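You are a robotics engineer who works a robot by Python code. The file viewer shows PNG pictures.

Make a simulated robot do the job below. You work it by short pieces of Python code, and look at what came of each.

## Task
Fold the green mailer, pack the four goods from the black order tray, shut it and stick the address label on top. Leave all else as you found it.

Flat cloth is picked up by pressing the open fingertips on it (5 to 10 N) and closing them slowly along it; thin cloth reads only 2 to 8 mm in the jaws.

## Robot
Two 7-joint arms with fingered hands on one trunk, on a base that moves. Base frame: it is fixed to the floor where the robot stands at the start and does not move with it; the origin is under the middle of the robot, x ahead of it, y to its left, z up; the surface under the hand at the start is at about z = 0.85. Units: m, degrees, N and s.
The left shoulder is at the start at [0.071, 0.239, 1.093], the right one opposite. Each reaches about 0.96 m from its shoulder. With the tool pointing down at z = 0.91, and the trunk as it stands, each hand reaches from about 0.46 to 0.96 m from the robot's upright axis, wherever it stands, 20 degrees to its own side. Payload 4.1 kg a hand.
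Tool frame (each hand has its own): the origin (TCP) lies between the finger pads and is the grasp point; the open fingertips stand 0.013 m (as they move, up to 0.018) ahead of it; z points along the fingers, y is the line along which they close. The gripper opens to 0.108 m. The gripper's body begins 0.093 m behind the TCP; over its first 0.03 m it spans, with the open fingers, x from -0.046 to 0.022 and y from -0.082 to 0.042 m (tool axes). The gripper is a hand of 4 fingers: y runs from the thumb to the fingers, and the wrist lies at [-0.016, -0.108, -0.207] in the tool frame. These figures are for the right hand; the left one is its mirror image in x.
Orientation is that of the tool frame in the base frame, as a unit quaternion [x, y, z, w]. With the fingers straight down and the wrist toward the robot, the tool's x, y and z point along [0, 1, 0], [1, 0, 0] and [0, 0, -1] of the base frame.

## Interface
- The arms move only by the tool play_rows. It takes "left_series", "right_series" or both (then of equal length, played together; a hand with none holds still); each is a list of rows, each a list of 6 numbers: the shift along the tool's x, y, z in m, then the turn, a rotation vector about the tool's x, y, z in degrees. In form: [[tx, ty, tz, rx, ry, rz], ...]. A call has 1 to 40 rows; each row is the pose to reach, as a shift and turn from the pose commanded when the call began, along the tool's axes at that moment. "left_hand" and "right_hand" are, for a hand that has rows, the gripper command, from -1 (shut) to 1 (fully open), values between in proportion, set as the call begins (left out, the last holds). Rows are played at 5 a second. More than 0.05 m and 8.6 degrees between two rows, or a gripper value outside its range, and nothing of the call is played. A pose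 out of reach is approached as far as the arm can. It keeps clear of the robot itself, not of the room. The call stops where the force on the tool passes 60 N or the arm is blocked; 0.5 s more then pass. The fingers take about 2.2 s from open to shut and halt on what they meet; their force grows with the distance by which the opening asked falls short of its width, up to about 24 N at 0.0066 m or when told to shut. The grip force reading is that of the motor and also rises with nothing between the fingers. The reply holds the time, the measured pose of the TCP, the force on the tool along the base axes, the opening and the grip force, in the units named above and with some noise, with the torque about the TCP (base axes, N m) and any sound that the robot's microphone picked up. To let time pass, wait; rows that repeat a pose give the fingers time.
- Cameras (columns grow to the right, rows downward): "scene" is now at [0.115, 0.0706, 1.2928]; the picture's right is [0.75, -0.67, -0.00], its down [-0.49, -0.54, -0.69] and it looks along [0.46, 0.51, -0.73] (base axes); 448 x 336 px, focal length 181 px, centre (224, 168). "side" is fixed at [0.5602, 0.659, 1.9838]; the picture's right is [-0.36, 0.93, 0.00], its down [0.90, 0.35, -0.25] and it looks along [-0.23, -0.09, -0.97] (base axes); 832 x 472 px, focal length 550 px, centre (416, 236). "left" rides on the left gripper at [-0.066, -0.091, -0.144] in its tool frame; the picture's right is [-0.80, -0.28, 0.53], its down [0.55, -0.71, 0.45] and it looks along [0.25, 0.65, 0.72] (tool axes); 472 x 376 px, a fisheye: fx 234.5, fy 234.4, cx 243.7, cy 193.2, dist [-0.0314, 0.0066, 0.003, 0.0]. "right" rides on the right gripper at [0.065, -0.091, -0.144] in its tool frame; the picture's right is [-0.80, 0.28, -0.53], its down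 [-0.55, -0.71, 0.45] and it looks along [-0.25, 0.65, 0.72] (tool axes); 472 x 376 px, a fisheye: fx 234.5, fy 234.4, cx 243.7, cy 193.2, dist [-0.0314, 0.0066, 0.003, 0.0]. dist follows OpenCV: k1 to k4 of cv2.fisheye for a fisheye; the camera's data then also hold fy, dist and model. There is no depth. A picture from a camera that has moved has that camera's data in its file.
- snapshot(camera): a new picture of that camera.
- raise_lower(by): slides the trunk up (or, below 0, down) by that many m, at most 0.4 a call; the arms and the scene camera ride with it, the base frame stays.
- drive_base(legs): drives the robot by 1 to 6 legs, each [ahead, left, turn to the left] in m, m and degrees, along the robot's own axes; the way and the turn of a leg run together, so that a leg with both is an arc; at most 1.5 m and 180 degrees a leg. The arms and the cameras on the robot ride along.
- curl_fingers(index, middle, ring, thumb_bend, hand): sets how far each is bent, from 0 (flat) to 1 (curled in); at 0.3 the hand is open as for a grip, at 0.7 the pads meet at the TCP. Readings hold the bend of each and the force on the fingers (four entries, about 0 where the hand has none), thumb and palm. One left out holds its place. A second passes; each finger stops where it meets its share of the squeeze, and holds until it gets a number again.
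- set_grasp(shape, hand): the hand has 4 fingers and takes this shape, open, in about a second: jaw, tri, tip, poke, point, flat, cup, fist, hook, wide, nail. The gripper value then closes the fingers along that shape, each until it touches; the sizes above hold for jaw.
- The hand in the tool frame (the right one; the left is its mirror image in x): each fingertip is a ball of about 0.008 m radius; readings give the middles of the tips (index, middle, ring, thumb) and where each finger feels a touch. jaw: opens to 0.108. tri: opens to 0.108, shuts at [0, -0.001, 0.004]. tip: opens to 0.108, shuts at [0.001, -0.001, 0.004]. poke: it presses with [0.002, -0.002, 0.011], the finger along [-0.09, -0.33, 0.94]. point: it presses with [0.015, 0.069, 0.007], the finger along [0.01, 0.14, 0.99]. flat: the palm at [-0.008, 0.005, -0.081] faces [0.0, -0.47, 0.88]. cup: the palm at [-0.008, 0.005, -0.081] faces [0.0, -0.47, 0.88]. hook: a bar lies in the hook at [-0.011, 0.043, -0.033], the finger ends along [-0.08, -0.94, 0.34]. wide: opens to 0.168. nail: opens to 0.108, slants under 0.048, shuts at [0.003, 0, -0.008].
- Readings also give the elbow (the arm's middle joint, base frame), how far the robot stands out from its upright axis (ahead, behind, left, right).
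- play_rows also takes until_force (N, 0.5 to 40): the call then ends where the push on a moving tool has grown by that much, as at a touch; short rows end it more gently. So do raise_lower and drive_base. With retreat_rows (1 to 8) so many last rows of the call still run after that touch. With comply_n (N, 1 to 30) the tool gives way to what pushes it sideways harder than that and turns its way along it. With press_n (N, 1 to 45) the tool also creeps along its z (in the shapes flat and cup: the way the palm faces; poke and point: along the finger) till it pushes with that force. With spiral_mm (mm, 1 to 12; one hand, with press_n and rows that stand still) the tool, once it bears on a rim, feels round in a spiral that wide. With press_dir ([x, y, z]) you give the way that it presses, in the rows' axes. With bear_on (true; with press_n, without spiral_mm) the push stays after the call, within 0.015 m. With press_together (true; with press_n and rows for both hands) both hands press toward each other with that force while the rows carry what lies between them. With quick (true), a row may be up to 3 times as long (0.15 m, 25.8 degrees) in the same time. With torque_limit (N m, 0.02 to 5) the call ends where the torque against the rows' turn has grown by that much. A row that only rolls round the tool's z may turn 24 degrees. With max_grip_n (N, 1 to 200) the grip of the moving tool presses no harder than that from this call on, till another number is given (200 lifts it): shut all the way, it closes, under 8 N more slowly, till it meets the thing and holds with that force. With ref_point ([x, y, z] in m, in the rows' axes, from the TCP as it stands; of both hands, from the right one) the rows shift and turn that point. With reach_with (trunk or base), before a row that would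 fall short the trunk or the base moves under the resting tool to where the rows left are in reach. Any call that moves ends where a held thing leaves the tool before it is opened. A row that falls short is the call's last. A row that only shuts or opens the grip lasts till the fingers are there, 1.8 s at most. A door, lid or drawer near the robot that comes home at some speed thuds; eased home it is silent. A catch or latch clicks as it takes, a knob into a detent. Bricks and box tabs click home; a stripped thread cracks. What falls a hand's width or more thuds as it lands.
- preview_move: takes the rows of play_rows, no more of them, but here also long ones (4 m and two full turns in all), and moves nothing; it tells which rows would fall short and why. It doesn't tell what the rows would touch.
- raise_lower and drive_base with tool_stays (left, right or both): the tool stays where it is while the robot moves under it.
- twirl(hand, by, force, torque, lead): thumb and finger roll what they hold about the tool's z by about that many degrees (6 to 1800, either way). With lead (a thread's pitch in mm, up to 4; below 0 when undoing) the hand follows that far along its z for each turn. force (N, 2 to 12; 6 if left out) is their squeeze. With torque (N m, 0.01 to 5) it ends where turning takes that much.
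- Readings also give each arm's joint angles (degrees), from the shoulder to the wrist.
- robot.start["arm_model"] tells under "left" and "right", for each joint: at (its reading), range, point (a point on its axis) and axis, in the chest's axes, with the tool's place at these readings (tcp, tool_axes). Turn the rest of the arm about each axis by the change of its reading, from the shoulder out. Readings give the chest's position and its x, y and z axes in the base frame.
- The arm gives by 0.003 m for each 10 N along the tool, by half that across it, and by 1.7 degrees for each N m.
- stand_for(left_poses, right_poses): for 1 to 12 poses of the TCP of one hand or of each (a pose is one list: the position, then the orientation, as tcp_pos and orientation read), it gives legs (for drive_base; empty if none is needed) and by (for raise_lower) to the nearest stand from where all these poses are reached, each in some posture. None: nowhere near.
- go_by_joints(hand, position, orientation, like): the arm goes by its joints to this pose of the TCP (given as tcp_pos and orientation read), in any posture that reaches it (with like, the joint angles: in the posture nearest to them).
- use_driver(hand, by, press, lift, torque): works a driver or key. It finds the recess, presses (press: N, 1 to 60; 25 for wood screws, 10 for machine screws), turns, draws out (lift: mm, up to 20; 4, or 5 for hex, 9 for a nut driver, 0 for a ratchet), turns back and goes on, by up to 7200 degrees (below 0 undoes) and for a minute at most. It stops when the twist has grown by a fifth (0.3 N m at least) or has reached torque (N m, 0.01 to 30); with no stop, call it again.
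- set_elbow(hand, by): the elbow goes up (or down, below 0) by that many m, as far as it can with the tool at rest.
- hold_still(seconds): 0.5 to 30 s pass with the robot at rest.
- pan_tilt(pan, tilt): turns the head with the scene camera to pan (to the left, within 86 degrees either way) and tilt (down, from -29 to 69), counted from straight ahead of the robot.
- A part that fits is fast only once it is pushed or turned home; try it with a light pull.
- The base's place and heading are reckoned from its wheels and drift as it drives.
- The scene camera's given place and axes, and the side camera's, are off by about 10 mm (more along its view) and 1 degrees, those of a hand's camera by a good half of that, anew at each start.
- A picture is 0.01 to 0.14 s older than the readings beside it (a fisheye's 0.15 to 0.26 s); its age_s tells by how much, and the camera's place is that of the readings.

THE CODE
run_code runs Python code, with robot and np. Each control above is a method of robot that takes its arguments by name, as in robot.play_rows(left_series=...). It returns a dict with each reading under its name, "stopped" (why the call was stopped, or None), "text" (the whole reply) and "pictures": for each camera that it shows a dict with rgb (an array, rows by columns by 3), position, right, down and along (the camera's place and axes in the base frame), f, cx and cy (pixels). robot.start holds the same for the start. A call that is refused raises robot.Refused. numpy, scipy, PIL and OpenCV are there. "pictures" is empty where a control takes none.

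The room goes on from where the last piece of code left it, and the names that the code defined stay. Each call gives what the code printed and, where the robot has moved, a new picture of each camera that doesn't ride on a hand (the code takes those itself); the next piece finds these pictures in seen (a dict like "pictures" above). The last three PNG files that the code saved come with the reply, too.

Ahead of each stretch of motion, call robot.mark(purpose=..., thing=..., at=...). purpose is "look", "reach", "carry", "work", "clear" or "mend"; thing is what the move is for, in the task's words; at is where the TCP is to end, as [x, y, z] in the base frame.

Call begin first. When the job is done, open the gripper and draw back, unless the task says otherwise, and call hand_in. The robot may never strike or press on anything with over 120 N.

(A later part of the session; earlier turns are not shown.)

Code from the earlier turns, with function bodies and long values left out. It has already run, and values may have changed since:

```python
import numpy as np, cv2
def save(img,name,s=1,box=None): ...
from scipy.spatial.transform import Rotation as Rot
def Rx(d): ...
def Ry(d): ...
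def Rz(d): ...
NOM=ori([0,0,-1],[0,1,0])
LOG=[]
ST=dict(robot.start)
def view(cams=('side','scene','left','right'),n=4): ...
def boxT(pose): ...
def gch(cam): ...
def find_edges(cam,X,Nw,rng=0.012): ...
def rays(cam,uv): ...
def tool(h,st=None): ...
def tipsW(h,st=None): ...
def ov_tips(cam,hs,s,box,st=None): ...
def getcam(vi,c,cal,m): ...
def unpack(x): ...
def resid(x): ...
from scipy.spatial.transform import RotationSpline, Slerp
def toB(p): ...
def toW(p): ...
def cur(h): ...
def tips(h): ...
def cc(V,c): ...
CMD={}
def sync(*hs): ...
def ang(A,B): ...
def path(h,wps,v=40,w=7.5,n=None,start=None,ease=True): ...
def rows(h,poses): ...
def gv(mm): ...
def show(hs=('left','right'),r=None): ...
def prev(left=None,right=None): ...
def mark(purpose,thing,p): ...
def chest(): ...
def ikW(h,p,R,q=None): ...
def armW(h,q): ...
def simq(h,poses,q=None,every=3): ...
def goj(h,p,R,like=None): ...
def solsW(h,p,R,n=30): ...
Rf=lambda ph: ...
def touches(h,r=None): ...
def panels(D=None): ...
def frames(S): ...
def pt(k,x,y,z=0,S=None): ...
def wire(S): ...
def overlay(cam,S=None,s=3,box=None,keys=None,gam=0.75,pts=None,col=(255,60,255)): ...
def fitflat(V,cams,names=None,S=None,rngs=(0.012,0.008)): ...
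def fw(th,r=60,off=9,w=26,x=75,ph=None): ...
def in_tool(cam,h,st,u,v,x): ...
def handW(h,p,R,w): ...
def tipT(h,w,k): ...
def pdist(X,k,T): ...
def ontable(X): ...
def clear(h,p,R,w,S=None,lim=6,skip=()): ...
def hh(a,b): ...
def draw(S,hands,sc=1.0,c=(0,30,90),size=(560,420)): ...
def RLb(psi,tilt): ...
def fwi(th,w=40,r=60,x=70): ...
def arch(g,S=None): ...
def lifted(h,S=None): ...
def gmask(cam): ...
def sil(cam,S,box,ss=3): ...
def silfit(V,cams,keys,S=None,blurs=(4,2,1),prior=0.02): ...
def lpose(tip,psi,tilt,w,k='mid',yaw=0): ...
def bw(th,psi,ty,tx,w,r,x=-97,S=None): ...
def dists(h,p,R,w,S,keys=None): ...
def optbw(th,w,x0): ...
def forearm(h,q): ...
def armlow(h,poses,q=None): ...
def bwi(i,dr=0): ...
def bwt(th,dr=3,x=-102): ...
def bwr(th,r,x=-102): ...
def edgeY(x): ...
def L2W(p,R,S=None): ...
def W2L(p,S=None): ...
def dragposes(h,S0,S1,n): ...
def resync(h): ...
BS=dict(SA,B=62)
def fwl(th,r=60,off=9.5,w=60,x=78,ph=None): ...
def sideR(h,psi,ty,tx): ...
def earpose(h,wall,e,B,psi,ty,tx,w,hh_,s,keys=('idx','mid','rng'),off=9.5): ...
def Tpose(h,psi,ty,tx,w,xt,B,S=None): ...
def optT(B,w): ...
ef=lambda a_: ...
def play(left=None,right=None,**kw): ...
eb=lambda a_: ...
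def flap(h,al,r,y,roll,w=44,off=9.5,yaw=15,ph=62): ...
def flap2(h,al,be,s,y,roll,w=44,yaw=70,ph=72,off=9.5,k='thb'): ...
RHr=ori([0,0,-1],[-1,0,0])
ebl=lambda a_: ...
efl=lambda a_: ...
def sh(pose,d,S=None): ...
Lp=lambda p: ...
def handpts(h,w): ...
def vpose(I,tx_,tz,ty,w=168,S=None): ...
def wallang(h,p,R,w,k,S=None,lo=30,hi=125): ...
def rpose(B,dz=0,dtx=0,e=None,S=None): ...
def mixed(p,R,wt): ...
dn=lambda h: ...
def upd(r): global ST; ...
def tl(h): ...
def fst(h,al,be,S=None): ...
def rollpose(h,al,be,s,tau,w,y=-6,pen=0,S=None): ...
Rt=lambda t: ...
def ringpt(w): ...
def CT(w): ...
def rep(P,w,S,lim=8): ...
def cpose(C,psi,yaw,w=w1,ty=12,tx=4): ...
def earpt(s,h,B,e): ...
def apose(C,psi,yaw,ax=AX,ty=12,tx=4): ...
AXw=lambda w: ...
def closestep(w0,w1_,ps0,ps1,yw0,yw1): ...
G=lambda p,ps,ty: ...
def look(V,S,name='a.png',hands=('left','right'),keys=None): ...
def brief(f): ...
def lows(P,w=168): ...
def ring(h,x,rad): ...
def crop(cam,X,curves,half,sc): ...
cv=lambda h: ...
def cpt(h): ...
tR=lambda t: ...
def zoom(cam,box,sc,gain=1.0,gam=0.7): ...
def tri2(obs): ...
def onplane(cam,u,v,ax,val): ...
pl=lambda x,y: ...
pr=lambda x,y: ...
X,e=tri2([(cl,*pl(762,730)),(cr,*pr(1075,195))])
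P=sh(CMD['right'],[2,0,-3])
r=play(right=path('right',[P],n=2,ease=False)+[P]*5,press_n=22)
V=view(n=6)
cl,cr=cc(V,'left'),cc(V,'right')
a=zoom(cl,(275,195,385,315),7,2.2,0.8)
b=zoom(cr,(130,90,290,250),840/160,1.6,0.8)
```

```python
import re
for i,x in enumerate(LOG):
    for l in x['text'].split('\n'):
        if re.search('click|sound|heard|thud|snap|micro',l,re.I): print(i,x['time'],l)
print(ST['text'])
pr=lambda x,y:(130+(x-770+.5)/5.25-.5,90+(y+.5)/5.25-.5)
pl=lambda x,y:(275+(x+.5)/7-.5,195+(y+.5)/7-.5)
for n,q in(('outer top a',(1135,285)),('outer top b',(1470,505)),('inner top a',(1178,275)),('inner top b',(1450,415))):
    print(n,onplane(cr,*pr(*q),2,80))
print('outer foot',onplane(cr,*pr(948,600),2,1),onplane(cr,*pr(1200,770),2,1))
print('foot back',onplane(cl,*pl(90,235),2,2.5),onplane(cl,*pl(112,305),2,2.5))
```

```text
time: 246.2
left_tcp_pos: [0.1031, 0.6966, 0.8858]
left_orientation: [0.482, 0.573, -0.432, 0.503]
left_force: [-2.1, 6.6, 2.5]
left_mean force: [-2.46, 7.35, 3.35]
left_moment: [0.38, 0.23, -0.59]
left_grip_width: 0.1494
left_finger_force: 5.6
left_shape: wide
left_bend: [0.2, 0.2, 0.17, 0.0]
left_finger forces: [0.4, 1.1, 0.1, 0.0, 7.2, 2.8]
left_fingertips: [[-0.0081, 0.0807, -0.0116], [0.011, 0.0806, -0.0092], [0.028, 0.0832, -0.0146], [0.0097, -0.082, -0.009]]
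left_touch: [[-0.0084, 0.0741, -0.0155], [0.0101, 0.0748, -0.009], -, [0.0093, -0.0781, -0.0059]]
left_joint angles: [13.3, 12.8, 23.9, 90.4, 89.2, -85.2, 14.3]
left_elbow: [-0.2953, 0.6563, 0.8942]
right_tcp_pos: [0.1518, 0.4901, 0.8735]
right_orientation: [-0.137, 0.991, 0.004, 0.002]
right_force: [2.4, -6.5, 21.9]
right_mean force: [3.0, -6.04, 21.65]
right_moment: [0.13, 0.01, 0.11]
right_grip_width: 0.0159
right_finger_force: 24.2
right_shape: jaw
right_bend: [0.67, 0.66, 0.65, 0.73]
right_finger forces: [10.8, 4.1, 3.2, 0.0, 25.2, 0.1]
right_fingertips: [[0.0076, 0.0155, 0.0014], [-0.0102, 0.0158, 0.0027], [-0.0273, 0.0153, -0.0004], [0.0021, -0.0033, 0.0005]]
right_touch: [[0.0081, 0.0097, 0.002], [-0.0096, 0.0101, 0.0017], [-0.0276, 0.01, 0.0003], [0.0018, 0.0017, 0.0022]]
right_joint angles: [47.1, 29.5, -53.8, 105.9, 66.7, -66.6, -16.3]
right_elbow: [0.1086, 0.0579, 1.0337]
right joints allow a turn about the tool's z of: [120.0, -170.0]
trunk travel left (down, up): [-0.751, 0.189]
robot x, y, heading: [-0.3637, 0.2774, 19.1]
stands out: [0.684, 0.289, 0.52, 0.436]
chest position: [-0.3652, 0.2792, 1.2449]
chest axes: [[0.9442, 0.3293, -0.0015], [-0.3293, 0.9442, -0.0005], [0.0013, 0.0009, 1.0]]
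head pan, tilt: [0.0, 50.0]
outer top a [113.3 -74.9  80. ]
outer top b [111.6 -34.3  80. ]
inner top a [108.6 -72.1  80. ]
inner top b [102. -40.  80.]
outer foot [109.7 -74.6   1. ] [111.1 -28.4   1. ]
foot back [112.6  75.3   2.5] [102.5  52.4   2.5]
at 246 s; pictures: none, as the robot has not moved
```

```python
print(W2L(CMD['right'][0]),W2L(cur('right')[0]))
P=L2W([107.5,-10,24],RHr)
r=play(right=path('right',[P],n=3,ease=False)+[P]*2,rg=22)
print(tl('right'),ST['left_finger forces'],[W2L(t).round(1) for t in tips('right')],ST['right_finger_force'])
V=view(n=6);cl,cr=cc(V,'left'),cc(V,'right')
a=zoom(cl,(275,195,385,315),7,2.2,0.8);b=zoom(cr,(130,90,290,250),840/160,1.6,0.8)
save(np.hstack([a,b]),'z.png')
```

```text
[111.32605153 -10.38585416  14.52303752] [112.38642892 -10.32055476  21.1       ]
  | time: 247.7
  | left_touch: [[-0.0089, 0.0744, -0.0143], [0.01, 0.0758, -0.0092], -, [0.0081, -0.0773, -0.0053]]
  | right_touch: [[0.0069, 0.013, 0.0035], [-0.0103, 0.0121, 0.0027], -, [0.0012, -0.0038, 0.0019]]
  | right joints allow a turn about the tool's z of: [120.0, -170.0]
right p [-34.3 -66.9  20. ] dcmd [ 2.2 -0.3 -4. ] 0.4 F [ 3.8 -0.1 -1.4] w 22.9 ff [0.6, 0.5, 0.3, 0.0, 4.6, 0.0] q [48, 29, -54, 106, 66, -67, -15]
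   tips [[-54.2, -73.5, 16.2], [-53.3, -57.3, 17.5], [-51.8, -39.2, 19.6], [-23.2, -67.8, 17.7]]
[[96.7, -17.1, 16.4], [97.7, 0.1, 17.2], None, [113.5, -11.4, 18.1]] [0.6, 1.1, 0.1, 0.0, 6.2, 3.4] [array([ 90. , -17.6,  16.2]), array([90.3, -1.3, 17.5]), array([91.1, 16.8, 19.6]), array([120.8, -10.7,  17.7])] 0.1
at 248 s; pictures: scene, side, z.png
```

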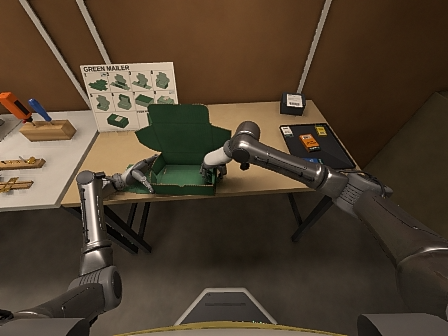

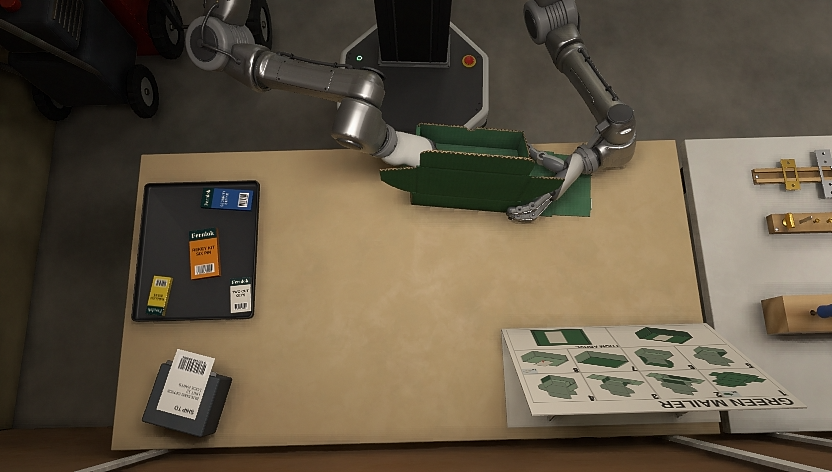

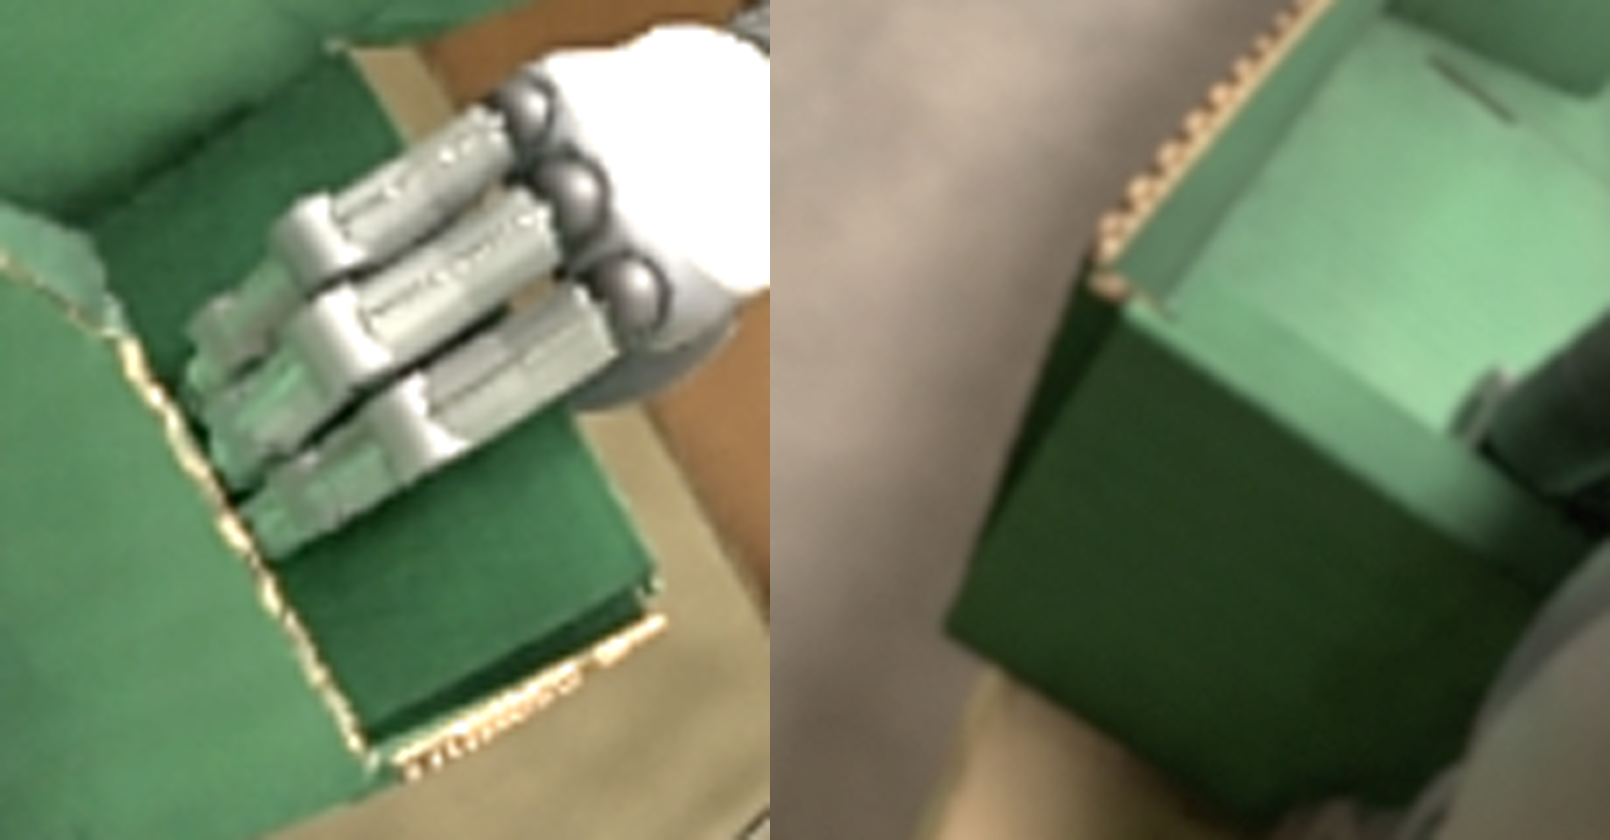

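```python
CMD['right']=cur('right');P=L2W([111,-10,25],RHr)
r=play(right=path('right',[sh(CMD['right'],[0,0,5])],n=1)+path('right',[P],n=5,ease=False,start=sh(CMD['right'],[0,0,5]))+[P]*4,right_hand=-1)
print(tl('right'),ST['left_finger forces'],[W2L(t).round(1) for t in tips('right')],ST['right_finger_force'])
P=sh(CMD['right'],[2,0,-7])
r=play(right=path('right',[P],n=3,ease=False)+[P]*5,press_n=40)
print(tl('right'),ST['left_finger forces'],[W2L(t).round(1) for t in tips('right')],ST['right_finger_force'])
V=view(n=6);cl,cr=cc(V,'left'),cc(V,'right')
a=zoom(cl,(275,195,385,315),7,2.2,0.8);b=zoom(cr,(130,90,290,250),840/160,1.6,0.8)
save(np.hstack([a,b]),'z.png')
```

```text
| time: 250.2
  | left_touch: [-, [0.0104, 0.0759, -0.0078], -, [0.0095, -0.0778, -0.0059]]
  | right_touch: [[0.0067, 0.0088, 0.0008], [-0.0105, 0.0087, 0.0009], [-0.0269, 0.0091, 0.0005], [0.0015, 0.0, 0.0022]]
  | right joints allow a turn about the tool's z of: [120.0, -170.0]
right p [-33.7 -66.4  24.2] dcmd [-0.7  0.4 -0.8] 0.3 F [6.5 1.3 0. ] w 15.1 ff [7.4, 2.9, 2.2, 0.0, 18.6, 0.0] q [48, 29, -54, 106, 67, -68, -15]
   tips [[-47.9, -72.9, 22.7], [-47.4, -55.9, 21.9], [-47.0, -38.9, 24.1], [-27.0, -68.8, 23.8]]
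[[101.5, -16.3, 23.4], [101.6, 0.9, 23.2], [101.2, 17.3, 23.5], [110.3, -11.2, 22.0]] [0.3, 0.7, 0.1, 0.1, 6.1, 3.4] [array([ 96.3, -16.7,  22.7]), array([96.2,  0.3, 21.9]), array([95.9, 17.3, 24.1]), array([117. , -11.8,  23.8])] 24.4
  | time: 252.3
  | left_touch: [[-0.008, 0.074, -0.0168], [0.0114, 0.0752, -0.0089], -, [0.0093, -0.0768, -0.0048]]
  | right_touch: [[0.0103, 0.0097, 0.0057], [-0.0097, 0.008, 0.0014], [-0.0284, 0.0085, -0.0006], [0.0022, -0.0015, 0.0011]]
  | right joints allow a turn about the tool's z of: [130.0, -170.0]
right p [-31.8 -66.6  10.7] dcmd [ 1.3 -0.1 12. ] 0.0 F [ 8.4 -0.8 40. ] w 16.2 ff [23.4, 3.5, 2.5, 0.0, 28.8, 0.0] q [46, 29, -54, 104, 66, -66, -17]
   tips [[-45.3, -74.0, 8.9], [-45.7, -56.2, 10.3], [-44.9, -39.2, 11.9], [-25.2, -69.1, 10.2]]
[[102.3, -20.1, 5.1], [104.1, -0.1, 9.4], [103.7, 18.6, 11.5], [113.5, -12.1, 9.6]] [1.0, 1.2, 0.0, 0.0, 5.3, 2.3] [array([ 99. , -17.7,   8.9]), array([97.9,  0.1, 10.3]), array([98. , 17.1, 11.9]), array([118.8, -12. ,  10.2])] 23.9
at 252 s; pictures: scene, side, z.png
```

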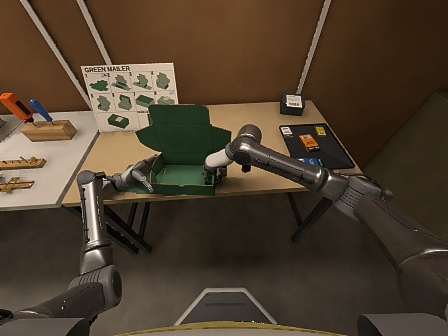

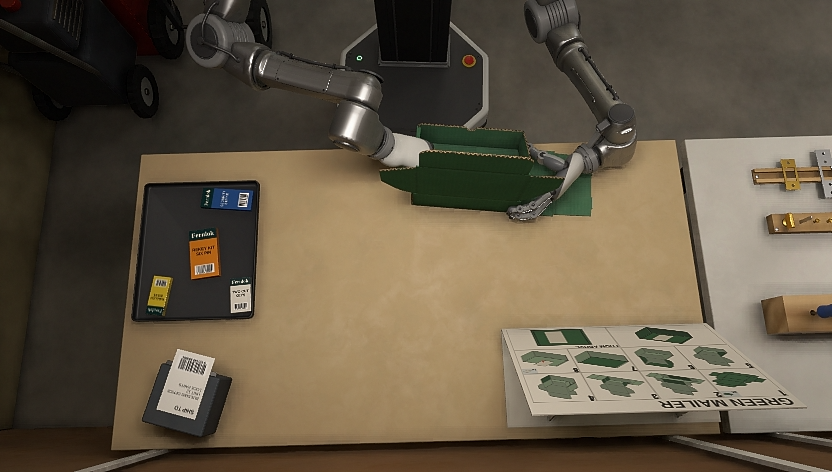

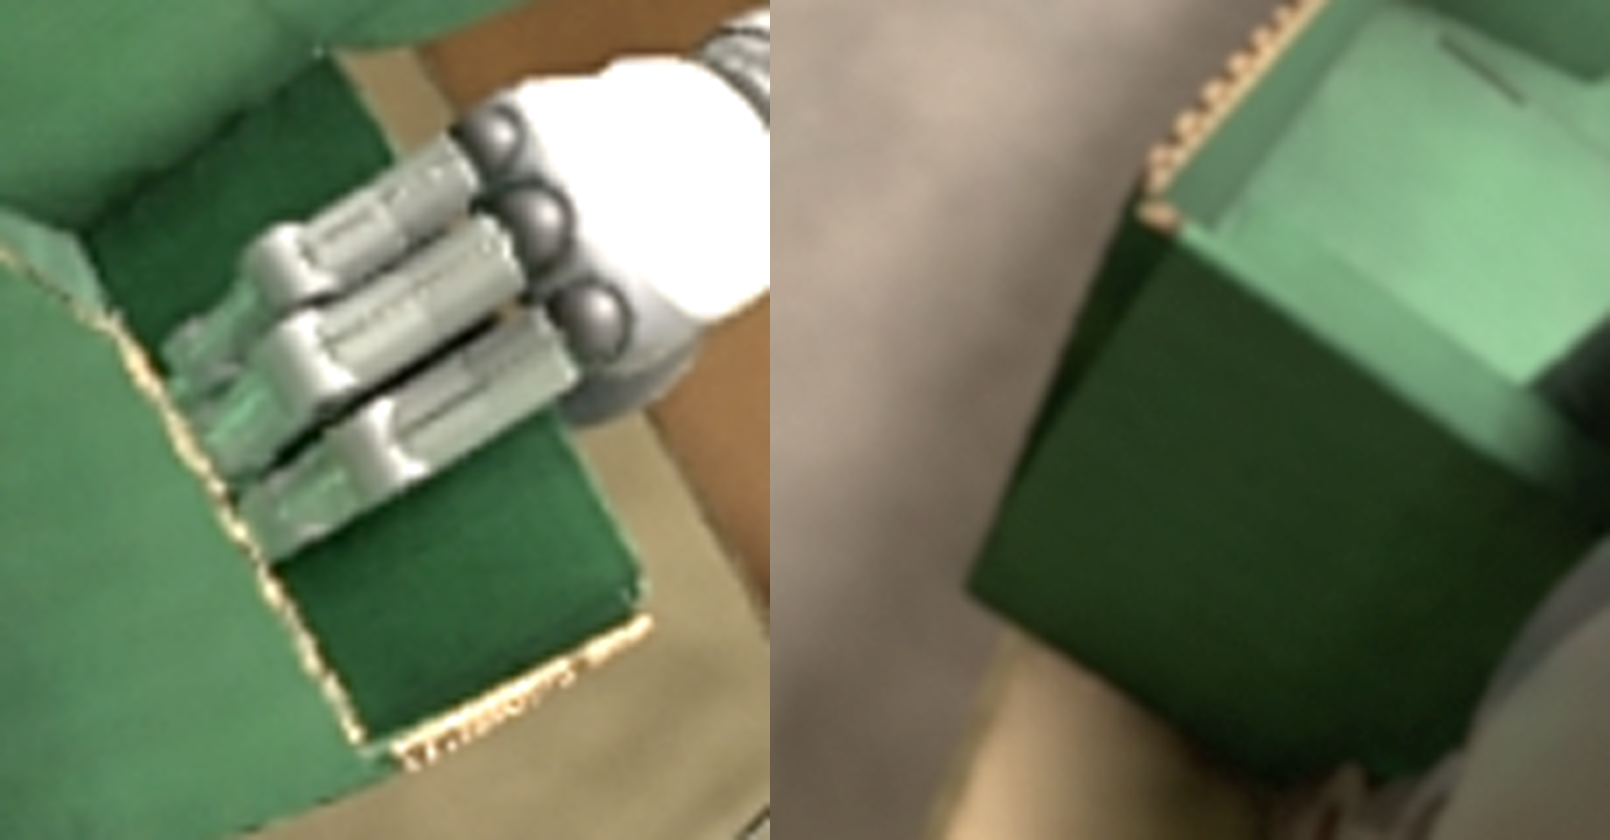

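```python
S2=silfit(V,['side','scene'],['x','y','yaw','F'],dict(fst('right',90,180),F=86,B=90));BS.update(S2)
print([W2L(t).round(1) for t in tips('right')],tl('right'))
print(NOM.round(2))
Rp=Rz(-8)@Rx(32)@NOM
print(Rp.round(2))
thb=np.array([-1,-9,3.]);PP=L2W(np.array([108.5,-56,88.5])-Rp@thb,Rp)
Rr=(cur('right')[0]+[0,0,3],cur('right')[1])
print(clear('left',*PP,2,BS,14),hh((*PP,2),(*Rr,10)))
l0=cur('left');pre=vpose([-150,108,56],-165,42,12)
lw=[pre,L2W([-170,-25,100],sideR('left',0,24,0)),L2W([-110,-85,140],Rz(35)@sideR('left',0,42,0)),L2W([20,-95,140],Rz(-30)@Rx(38)@NOM),sh(PP,[0,-3,18])]
print([round(ang(a[1],b[1])) for a,b in zip([l0]+lw,lw)])
save(draw(BS,[('left',*PP,2),('right',*Rr,10)],1.2,L2W([100,-40,120],np.eye(3))[0]),'d.png')
print([q.round().astype(int).tolist() for q in solsW('left',*PP)][:12])
```

```text
{'x': -147.6, 'y': -53.2, 'yaw': -1.6, 'F': 87.0}
[array([102.9, -17.9,   8.9]), array([ 1.02e+02, -1.00e-01,  1.03e+01]), array([102.3,  16.9,  11.9]), array([122.8, -12.5,  10.2])] [[106.2, -20.3, 5.1], [108.2, -0.4, 9.4], [107.9, 18.3, 11.5], [117.5, -12.4, 9.6]]
[[-1.  0.  0.]
 [ 0.  1.  0.]
 [ 0.  0. -1.]]
[[-0.99  0.12  0.07]
 [ 0.14  0.84  0.52]
 [ 0.    0.53 -0.85]]
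['F:thb2 8', 'eFr:thbT 5', 'or:thbT 2', 'sr:thbT 1', 'ir:thbT 2'] mid1-palm00 -12
[6, 13, 39, 74, 23]
[[-1, -2, -39, 128, -30, -64, 22], [2, 3, -42, 128, -30, -67, 29], [3, 5, -43, 128, -30, -67, 32], [9, 14, -49, 128, -31, -72, 43], [11, 17, -51, 129, -30, -73, 47], [18, 24, -58, 129, -30, -77, 59], [22, 28, -62, 129, -29, -79, 64], [31, 34, -72, 130, -27, -84, 76], [40, 39, -81, 131, -25, -87, 87], [48, 41, -90, 131, -23, -90, 96], [67, 42, -109, 132, -18, -94, 115], [-7, -14, -34, 128, -28, -60, 7]]
at 252 s; pictures: d.png
```

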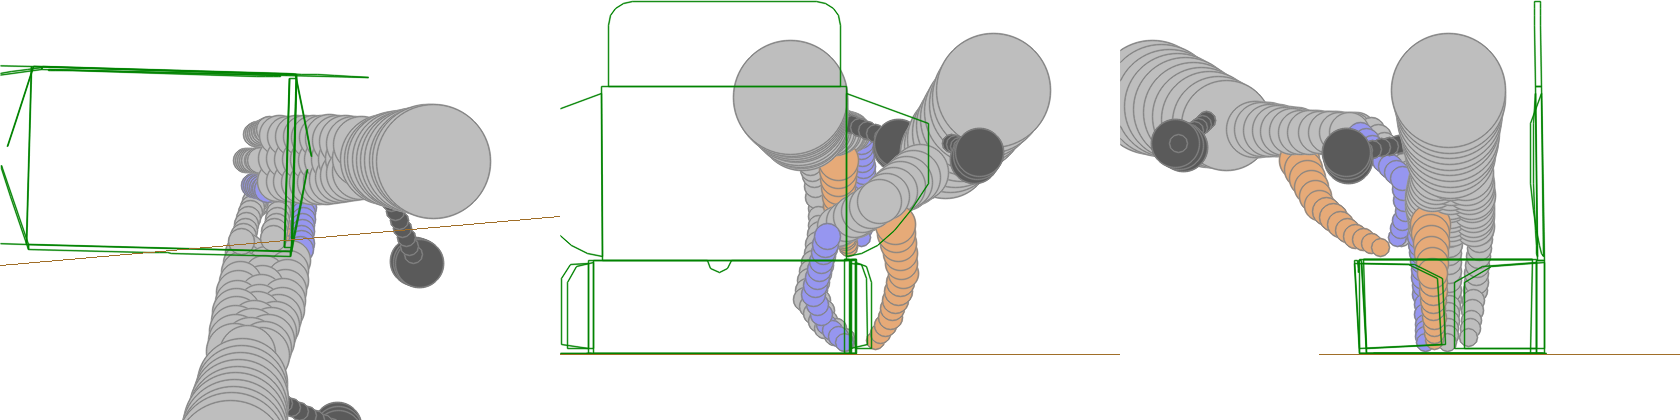

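```python
t=touches('right');wc=(np.mean([t[1],t[2]],0)+t[3])/2;print(W2L(wc))
BS.update(x=BS['x']+(W2L(wc)[0]-107.7));print(BS['x'],W2L(wc))
res=[]
for yaw in range(-80,11,10):
  for lean in(15,25,35,45,55):
    for roll in(-30,-15,0,15,30):
        Rp=Rz(yaw)@Rx(lean)@Ry(roll)@NOM
        PP=L2W(np.array([107.7,-57,88.3])-Rp@thb,Rp)
        d=int(hh((*PP,2),(*Rr,10)).split()[-1]);c=clear('left',*PP,2,BS,3)
        bad=[x for x in c if 'thbT' not in x]
        if d>=4 and not bad: res.append((round(ang(l0[1],PP[1])),yaw,lean,roll,d,(Rp.T@[0,0,-1]).round(2).tolist()))
for x in sorted(res)[:30]: print(x)
```

```text
[112.7671877   -1.72702867  10.025     ]
-142.53281229905065 [107.70197562  -1.86851285  10.025     ]
at 252 s; pictures: none, as the robot has not moved
```

```python
res=[]
for yaw in range(-90,11,15):
  for lean in(0,15,30,45,55):
    for roll in(-30,-15,0,15,30):
      for w in (2,):
        Rp=Rz(yaw)@Rx(lean)@Ry(roll)@NOM;tb=tipT('left',w,'thb')
        PP=L2W(np.array([107.7,-59,88.3])-Rp@tb,Rp)
        s=hh((*PP,w),(*Rr,10));d=int(s.split()[-1]);c=clear('left',*PP,w,BS,3)
        bad=[x for x in c if 'thbT' not in x and 'thb2' not in x]
        if d>=-2: res.append((round(ang(l0[1],PP[1])),yaw,lean,roll,s,bad,(Rp.T@[0,0,-1]).round(2).tolist()))
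for x in sorted(res)[:40]: print(x)
```

```text
(88, 0, 55, -15, 'mid2-palm00 2', ['F:thb1 -0'], [0.15, -0.82, 0.55])
(94, -15, 55, 0, 'mid2-palm00 1', ['F:thb1 -0'], [0.0, -0.82, 0.57])
(95, 0, 45, 0, 'mid1-palm00 -1', [], [0.0, -0.71, 0.71])
(97, -45, 55, 15, 'rngT-palm00 -2', ['F:thb1 -1'], [-0.15, -0.82, 0.55])
(100, 0, 55, 0, 'mid2-palm00 4', ['F:thb1 0'], [0.0, -0.82, 0.57])
(101, -30, 55, 15, 'mid2-palm00 3', ['F:thb1 -1'], [-0.15, -0.82, 0.55])
(103, -15, 45, 15, 'mid1-palm00 -2', [], [-0.18, -0.71, 0.68])
(105, -60, 55, 30, 'rngT-palm00 -0', ['F:thb1 -2'], [-0.29, -0.82, 0.5])
(106, -15, 55, 15, 'mid2-palm00 4', ['F:thb1 -0', 'eFr:thb1 2'], [-0.15, -0.82, 0.55])
(108, -45, 55, 30, 'rngT-palm00 4', ['F:thb1 -2'], [-0.29, -0.82, 0.5])
(108, 0, 45, 15, 'idx1-palm00 -2', [], [-0.18, -0.71, 0.68])
(109, -45, 45, 30, 'mid1-palm00 0', ['F:thb1 2'], [-0.35, -0.71, 0.61])
(112, -30, 45, 30, 'mid1-palm00 -1', [], [-0.35, -0.71, 0.61])
(112, 0, 55, 15, 'idx1-palm00 3', ['F:thb1 0'], [-0.15, -0.82, 0.55])
(113, -30, 55, 30, 'mid1-palm00 5', ['F:thb1 -1', 'eFr:thb1 1'], [-0.29, -0.82, 0.5])
(116, -15, 45, 30, 'mid1-palm00 -1', [], [-0.35, -0.71, 0.61])
(118, -15, 55, 30, 'idx1-palm00 5', ['F:thb1 -1', 'eFr:thb1 1'], [-0.29, -0.82, 0.5])
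(125, 0, 55, 30, 'idx1-palm00 1', [], [-0.29, -0.82, 0.5])
(132, -90, 0, 30, 'rng2-thb0 0', [], [-0.5, 0.0, 0.87])
at 252 s; pictures: none, as the robot has not moved
```

```python
_hp=handpts
def chainpts(ch):
    B=[];N=[]
    for k,c in ch.items():
        for j,((a,ra),(b,rb)) in enumerate(zip(c,c[1:])):
            a=np.array(a,float);b=np.array(b,float);n=max(2,int(np.linalg.norm(b-a)/6))
            for t in np.linspace(0,1,n+1)[(1 if j else 0):]: B.append([*(a+t*(b-a)),ra+t*(rb-ra)]);N.append(k+str(j) if not(k in('idx','mid','rng','thb') and j==2 and t==1) else k+'T')
    return B,N
def handpts(h,w):
    if w!='poke': return _hp(h,w)
    B0,N0=_hp('right',10);keep=[i for i,n in enumerate(N0) if n[:3] in('pal','wri','cam')]
    B,N=chainpts({'idx':[((13,27,-85),11),((8,17,-38),10),((4,6,-14),9),((2.7,0.6,3.5),8)],'mid':[((-11,35,-86),11),((-10,34,-32),10),((-10,8,-22),9),((-10,-5,-40),8)],'rng':[((-37,28,-88),11),((-32,34,-38),10),((-29,8,-26),9),((-28,-5,-42),8)],'thb':[((3,-28,-95),17),((0,-46,-54),13),((0,-40,-25),10),((0,-25,-15),8)]})
    B=np.vstack([B,B0[keep]]);N=N+[N0[i] for i in keep]
    if h=='left': B[:,0]*=-1
    return B,N
tb=tipT('left','poke','idx')
for yaw,lean,roll in((-20,28,0),(-35,28,0),(-50,28,0),(-35,28,-10),(-50,25,-10),(-60,25,-10)):
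    Rp=Rz(yaw)@Rx(lean)@Ry(roll)@NOM;PP=L2W(np.array([107.7,-55,88.3])-Rp@tb,Rp)
    print(yaw,lean,roll,round(ang(l0[1],PP[1])),hh((*PP,'poke'),(*Rr,10)),clear('left',*PP,'poke',BS,5),(Rp@[.09,-.33,.94]).round(2))
Rp=Rz(-35)@Rx(28)@Ry(-6)@NOM;PP=L2W(np.array([107.7,-55,88.3])-Rp@tb,Rp)
SL=Slerp([0,1],Rot.from_matrix([L2W([0,0,0],sideR('left',0,24,0))[1],PP[1]]));Rm=lambda t:SL(t).as_matrix()
lw=[pre,L2W([-178,-15,100],sideR('left',0,24,0)),(Lp([-120,-75,145]),Rm(.3)),(Lp([0,-100,150]),Rm(.75)),sh(PP,[-12,-16,30])]
PL=path('left',lw,v=34,w=7.5,start=l0);print(len(PL))
for i,P in enumerate(PL): print(i,W2L(P[0]).round(),clear('left',*P,168 if i<12 else 100,BS,10),hh((*P,168 if i<12 else 100),(*Rr,10)))
simq('left',PL+[PP]);CMD['left']=l0;prev(left=PL+[PP])
```

```text
-20 28 0 85 mid0-palm00 2 ['eFr:idxT 5', 'or:idxT 1', 'sr:idxT 1', 'ir:idxT 1'] [-0.03  0.17 -0.98]
-35 28 0 84 mid0-palm00 -0 ['eFr:idxT 5', 'or:idxT 1', 'sr:idxT 1', 'ir:idxT 1'] [ 0.01  0.17 -0.98]
-50 28 0 86 mid0-palm00 -2 ['eFr:idxT 5', 'or:idxT 1', 'sr:idxT 1', 'ir:idxT 1'] [ 0.06  0.17 -0.98]
-35 28 -10 76 mid0-palm00 -3 ['F:thbT 5', 'eFr:idxT 5', 'or:idxT 1', 'sr:idxT 1', 'ir:idxT 1'] [ 0.15  0.08 -0.99]
-50 25 -10 78 rng1-palm00 -9 ['eFr:idxT 5', 'or:idxT 1', 'sr:idxT 1', 'ir:idxT 1'] [ 0.12  0.01 -0.99]
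-60 25 -10 81 rng1-palm00 -14 ['eFr:idxT 5', 'or:idxT 1', 'sr:idxT 1', 'ir:idxT 1'] [ 0.12 -0.02 -0.99]
16
0 [-115.    7.   36.] ['ol:rng0 -0', 'sl:rng0 -1', 'il:palm20 -2', 'table:palm20 -0'] idxT-rng0 192
1 [-144.   15.   45.] [] idxT-rng0 224
2 [-165.    7.   66.] [] idxT-rng0 244
3 [-177.   -8.   91.] [] idxT-rng0 256
4 [-173.  -28.  113.] ['wl:idxT 8'] idxT-mid0 251
5 [-156.  -49.  130.] ['wl:midT 9'] idxT-mid0 231
6 [-134.  -67.  142.] [] idxT-mid0 208
7 [-109.  -79.  146.] [] idxT-mid0 183
8 [-83. -88. 148.] [] idxT-mid0 158
9 [-54. -95. 149.] [] idxT-mid0 134
10 [-24. -99. 150.] [] idxT-palm00 110
11 [   6. -100.  150.] [] idxT-palm00 91
12 [ 36. -94. 144.] [] midT-palm00 49
13 [ 64. -84. 133.] [] idxT-palm00 23
14 [ 84. -75. 124.] [] midT-palm00 2
15 [ 92. -71. 121.] [] midT-palm00 -6
0 [15, 14, 24, 88, 89, -85, 14] elbow [-334. -435.   45.] 
3 [12, 21, 26, 102, 82, -85, 22] elbow [-380. -454.   56.] 
6 [6, 21, 24, 125, 77, -86, 23] elbow [-378. -495.   45.] 
9 [3, 17, 12, 140, 62, -84, 16] elbow [-347. -511.   31.] 
12 [24, 65, -54, 142, 7, -38, 70] elbow [-559. -435.  240.] 
15 [30, 53, -62, 137, 1, -47, 63] elbow [-507. -381.  195.] 
16 [30, 49, -63, 131, -1, -44, 62] elbow [-490. -379.  175.] 
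every row is in reach
left fingertips at the last pose, as now bent (base frame): [[0.173, 0.459, 0.994], [0.18, 0.475, 0.99], [0.185, 0.492, 0.993], [0.042, 0.518, 0.913]]
at 252 s; pictures: scene, side
```

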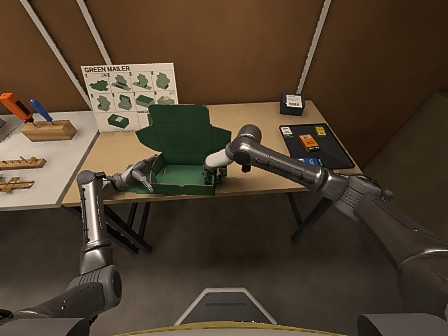

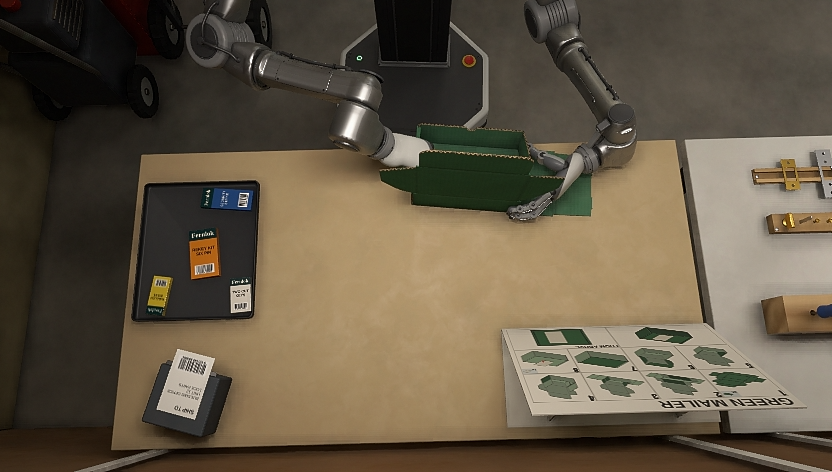

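```python
lw=[sh(l0,[-8,1,4]),pre,L2W([-182,-22,98],sideR('left',0,24,0))]
PL=path('left',lw,v=26,w=7.5,start=l0);PL=[sh(l0,[0,0,1])]+PL
mark('clear','green mailer',PL[-1][0])
Pr=sh(cur('right'),[-1,0,-0.5])
r=play(left=PL,right=path('right',[Pr],n=4,ease=False),left_hand=1.0)
print(tl('right'),[W2L(t).round(1) for t in tips('right')],ST['right_fingertips'])
V=view(n=6);cl,cr=cc(V,'left'),cc(V,'right')
S2=silfit(V,['side','scene'],['x','y','yaw','F'],BS);look(V,S2)
```

```text
| time: 255.2
  | right_touch: [[0.0084, 0.0083, 0.0031], [-0.0103, 0.0094, 0.0019], [-0.0269, 0.0087, -0.001], [0.0012, 0.0007, 0.0012]]
  | left joints allow a turn about the tool's z of: [100.0, -180.0]
  | right joints allow a turn about the tool's z of: [120.0, -170.0]
left p [-323.7  -70.    96.1] dcmd [ 1.4  0.1 -1.9] 1.1 F [0.7 1.  0.2] w 165.1 ff [0.0, 0.0, 0.0, 0.0, 0.0, 0.0] q [10, 21, 27, 108, 82, -85, 24]
   tips [[-336.6, 20.9, 112.3], [-344.1, 23.1, 94.2], [-355.0, 23.8, 79.5], [-343.4, -160.2, 92.5]]
right p [-33.1 -66.5  12.5] dcmd [-0.2  0.1  2.3] 0.5 F [ 3.9  1.3 16.1] w 15.1 ff [12.3, 4.2, 2.9, 0.1, 22.4, 0.0] q [47, 29, -54, 105, 66, -66, -17]
   tips [[-47.0, -74.4, 10.4], [-47.4, -56.4, 10.5], [-47.5, -38.9, 13.0], [-26.5, -69.0, 12.1]]
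[[101.4, -18.6, 9.4], [100.5, 0.1, 10.7], [101.4, 16.7, 13.6], [109.1, -11.5, 11.3]] [array([ 96.1, -18.5,  10.4]), array([95.2, -0.5, 10.5]), array([94.6, 17. , 13. ]), array([116.5, -12.5,  12.1])] [[0.0084, 0.0136, 0.0022], [-0.0096, 0.0147, 0.0021], [-0.0271, 0.0155, -0.0004], [0.0022, -0.0067, 0.0004]]
{'x': -147.9, 'y': -53.1, 'yaw': -1.8, 'F': 87.1}
at 255 s; pictures: scene, side, a.png, ha.png
```

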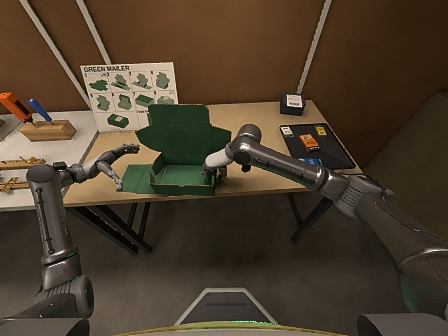

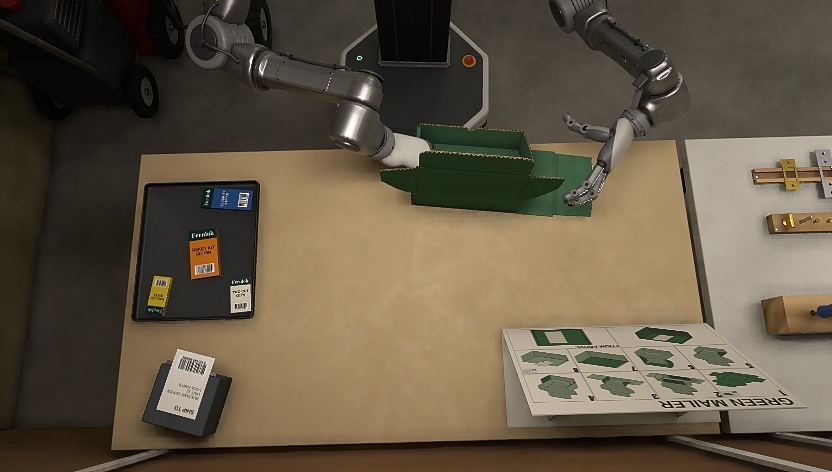

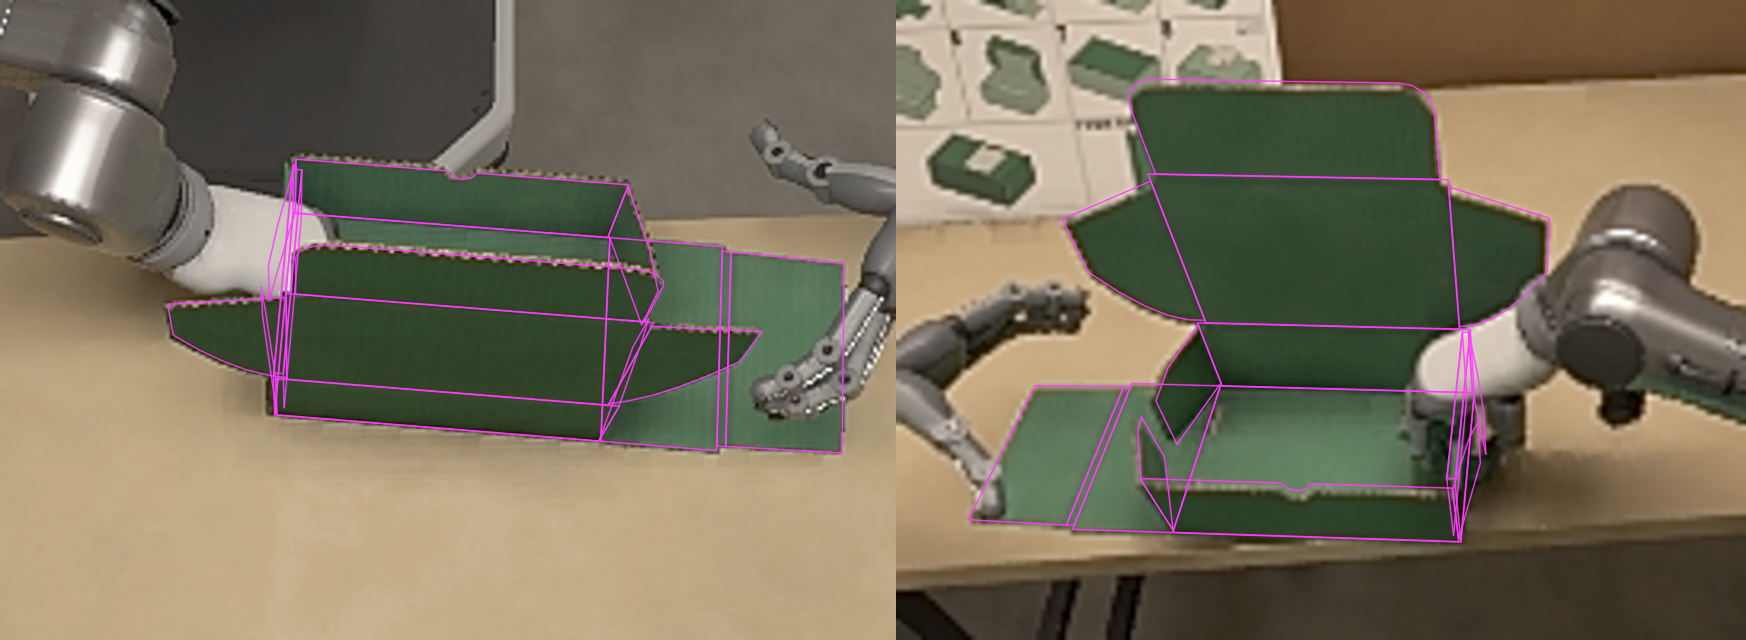

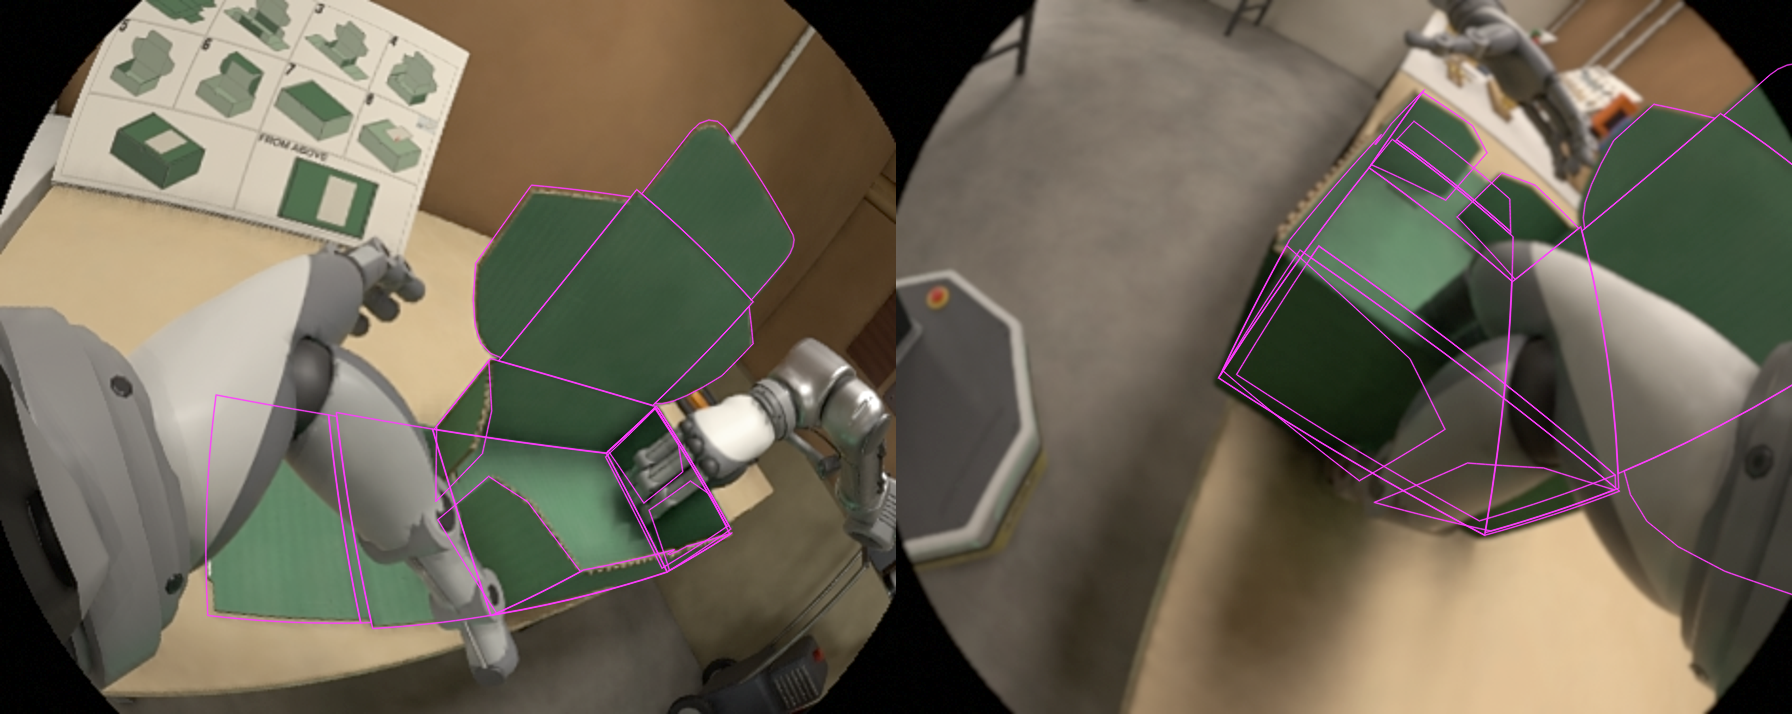

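```python
V=view(n=10);cl,cr=cc(V,'left'),cc(V,'right')
a=zoom(cl,(305,205,395,310),9,2.0,0.7);b=zoom(cc(V,'scene'),(190,155,230,200),21,1.6,0.7)
save(np.hstack([a,b]),'z.png')
```

```text
at 255 s; pictures: z.png
```

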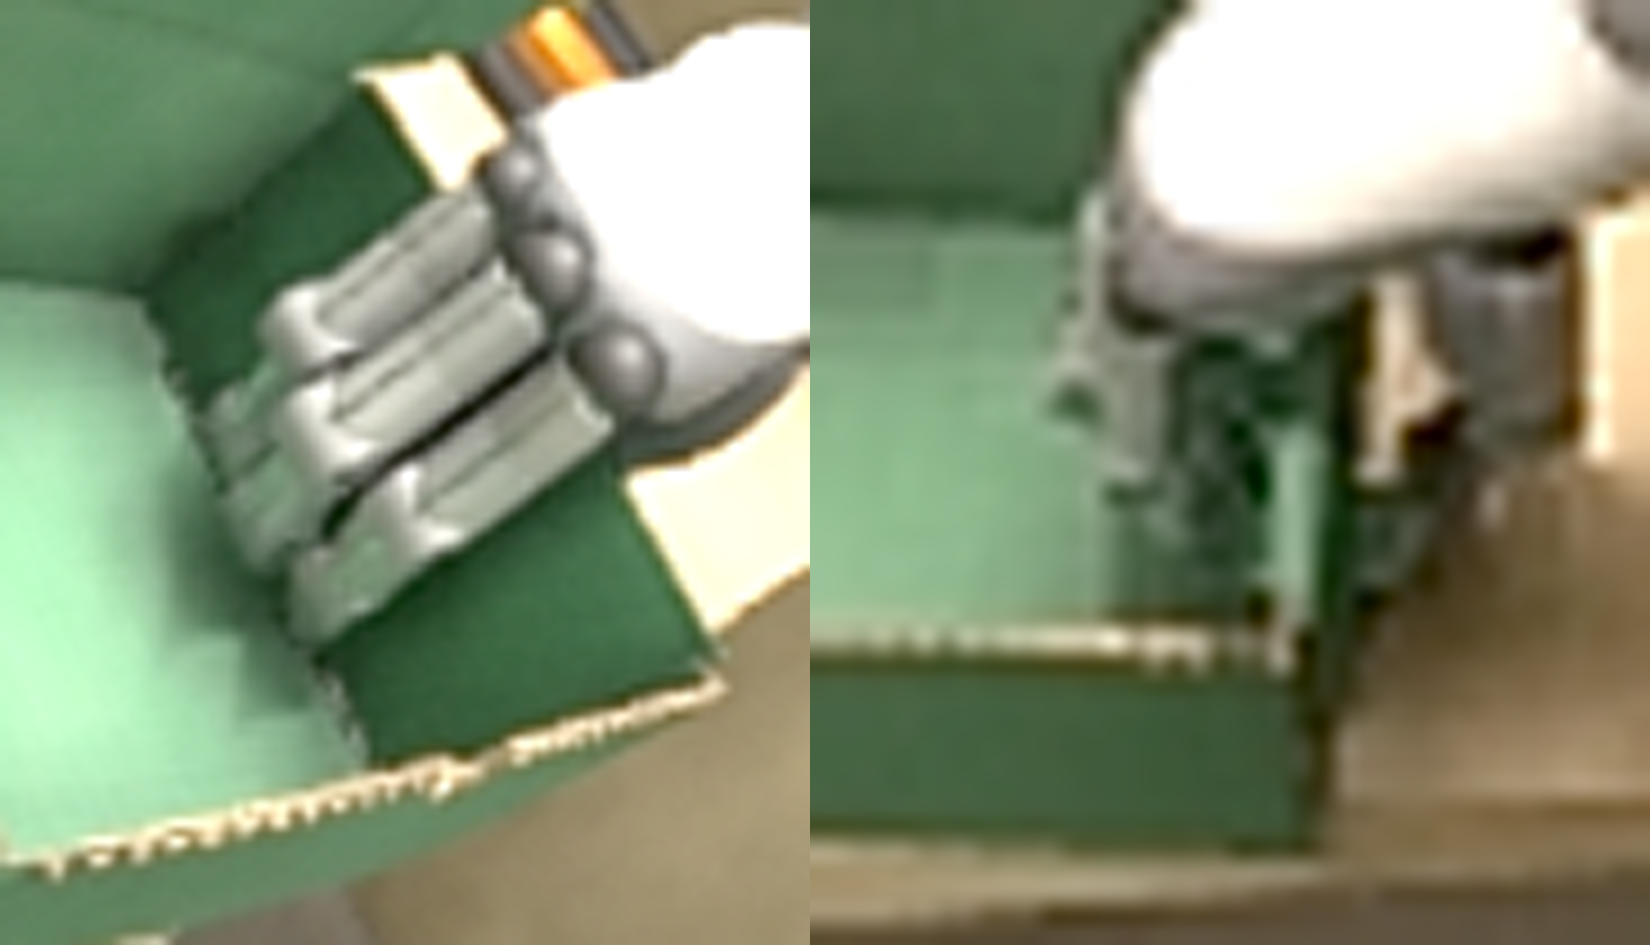

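```python
BS.update(S2);print(tl('right'))
pl=lambda x,y:(305+(x+.5)/9-.5,205+(y+.5)/9-.5)
for n,q in(('top back',(365,88)),('top b2',(440,190)),('top f2',(632,480)),('top front',(712,640))): print(n,onplane(cl,*pl(*q),0,106.4))
print('F corner',onplane(cl,*pl(722,688),0,110))
for n,q in(('foot back',(142,295)),('foot b2',(200,425)),('foot f2',(312,660)),('foot front',(368,765))): print(n,onplane(cl,*pl(*q),2,2.5),onplane(cl,*pl(*q),0,106.4))
print('back crease',onplane(cl,*pl(0,283),2,2.5))
print(W2L(toW(cl['position'])))
a=zoom(cr,(150,100,260,220),7,1.5,0.7);b=zoom(cl,(95,270,215,345),7,1.0,1.0)
save(np.hstack([a,np.vstack([b,np.zeros((a.shape[0]-b.shape[0],b.shape[1],3),np.uint8)])]),'z.png')
```

```text
[[106.8, -18.2, 9.4], [105.8, 0.5, 10.7], [106.7, 17.2, 13.6], [114.5, -11.0, 11.3]]
top back [106.4  71.5  78.9]
top b2 [106.4  41.7  80.6]
top f2 [106.4 -33.8  83.3]
top front [106.4 -70.   81.3]
F corner [110.  -78.7  77.2]
foot back [114.5  75.5   2.5] [106.4  71.5   6.8]
foot b2 [109.7  38.5   2.5] [106.4  37.1   4.3]
foot f2 [106.1 -23.1   2.5] [106.4 -23.1   2.3]
foot front [107.6 -49.6   2.5] [106.4 -49.8   3.2]
back crease [60.8 73.8  2.5]
[-286.20233517 -122.79564407  216.02928898]
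at 255 s; pictures: z.png
```

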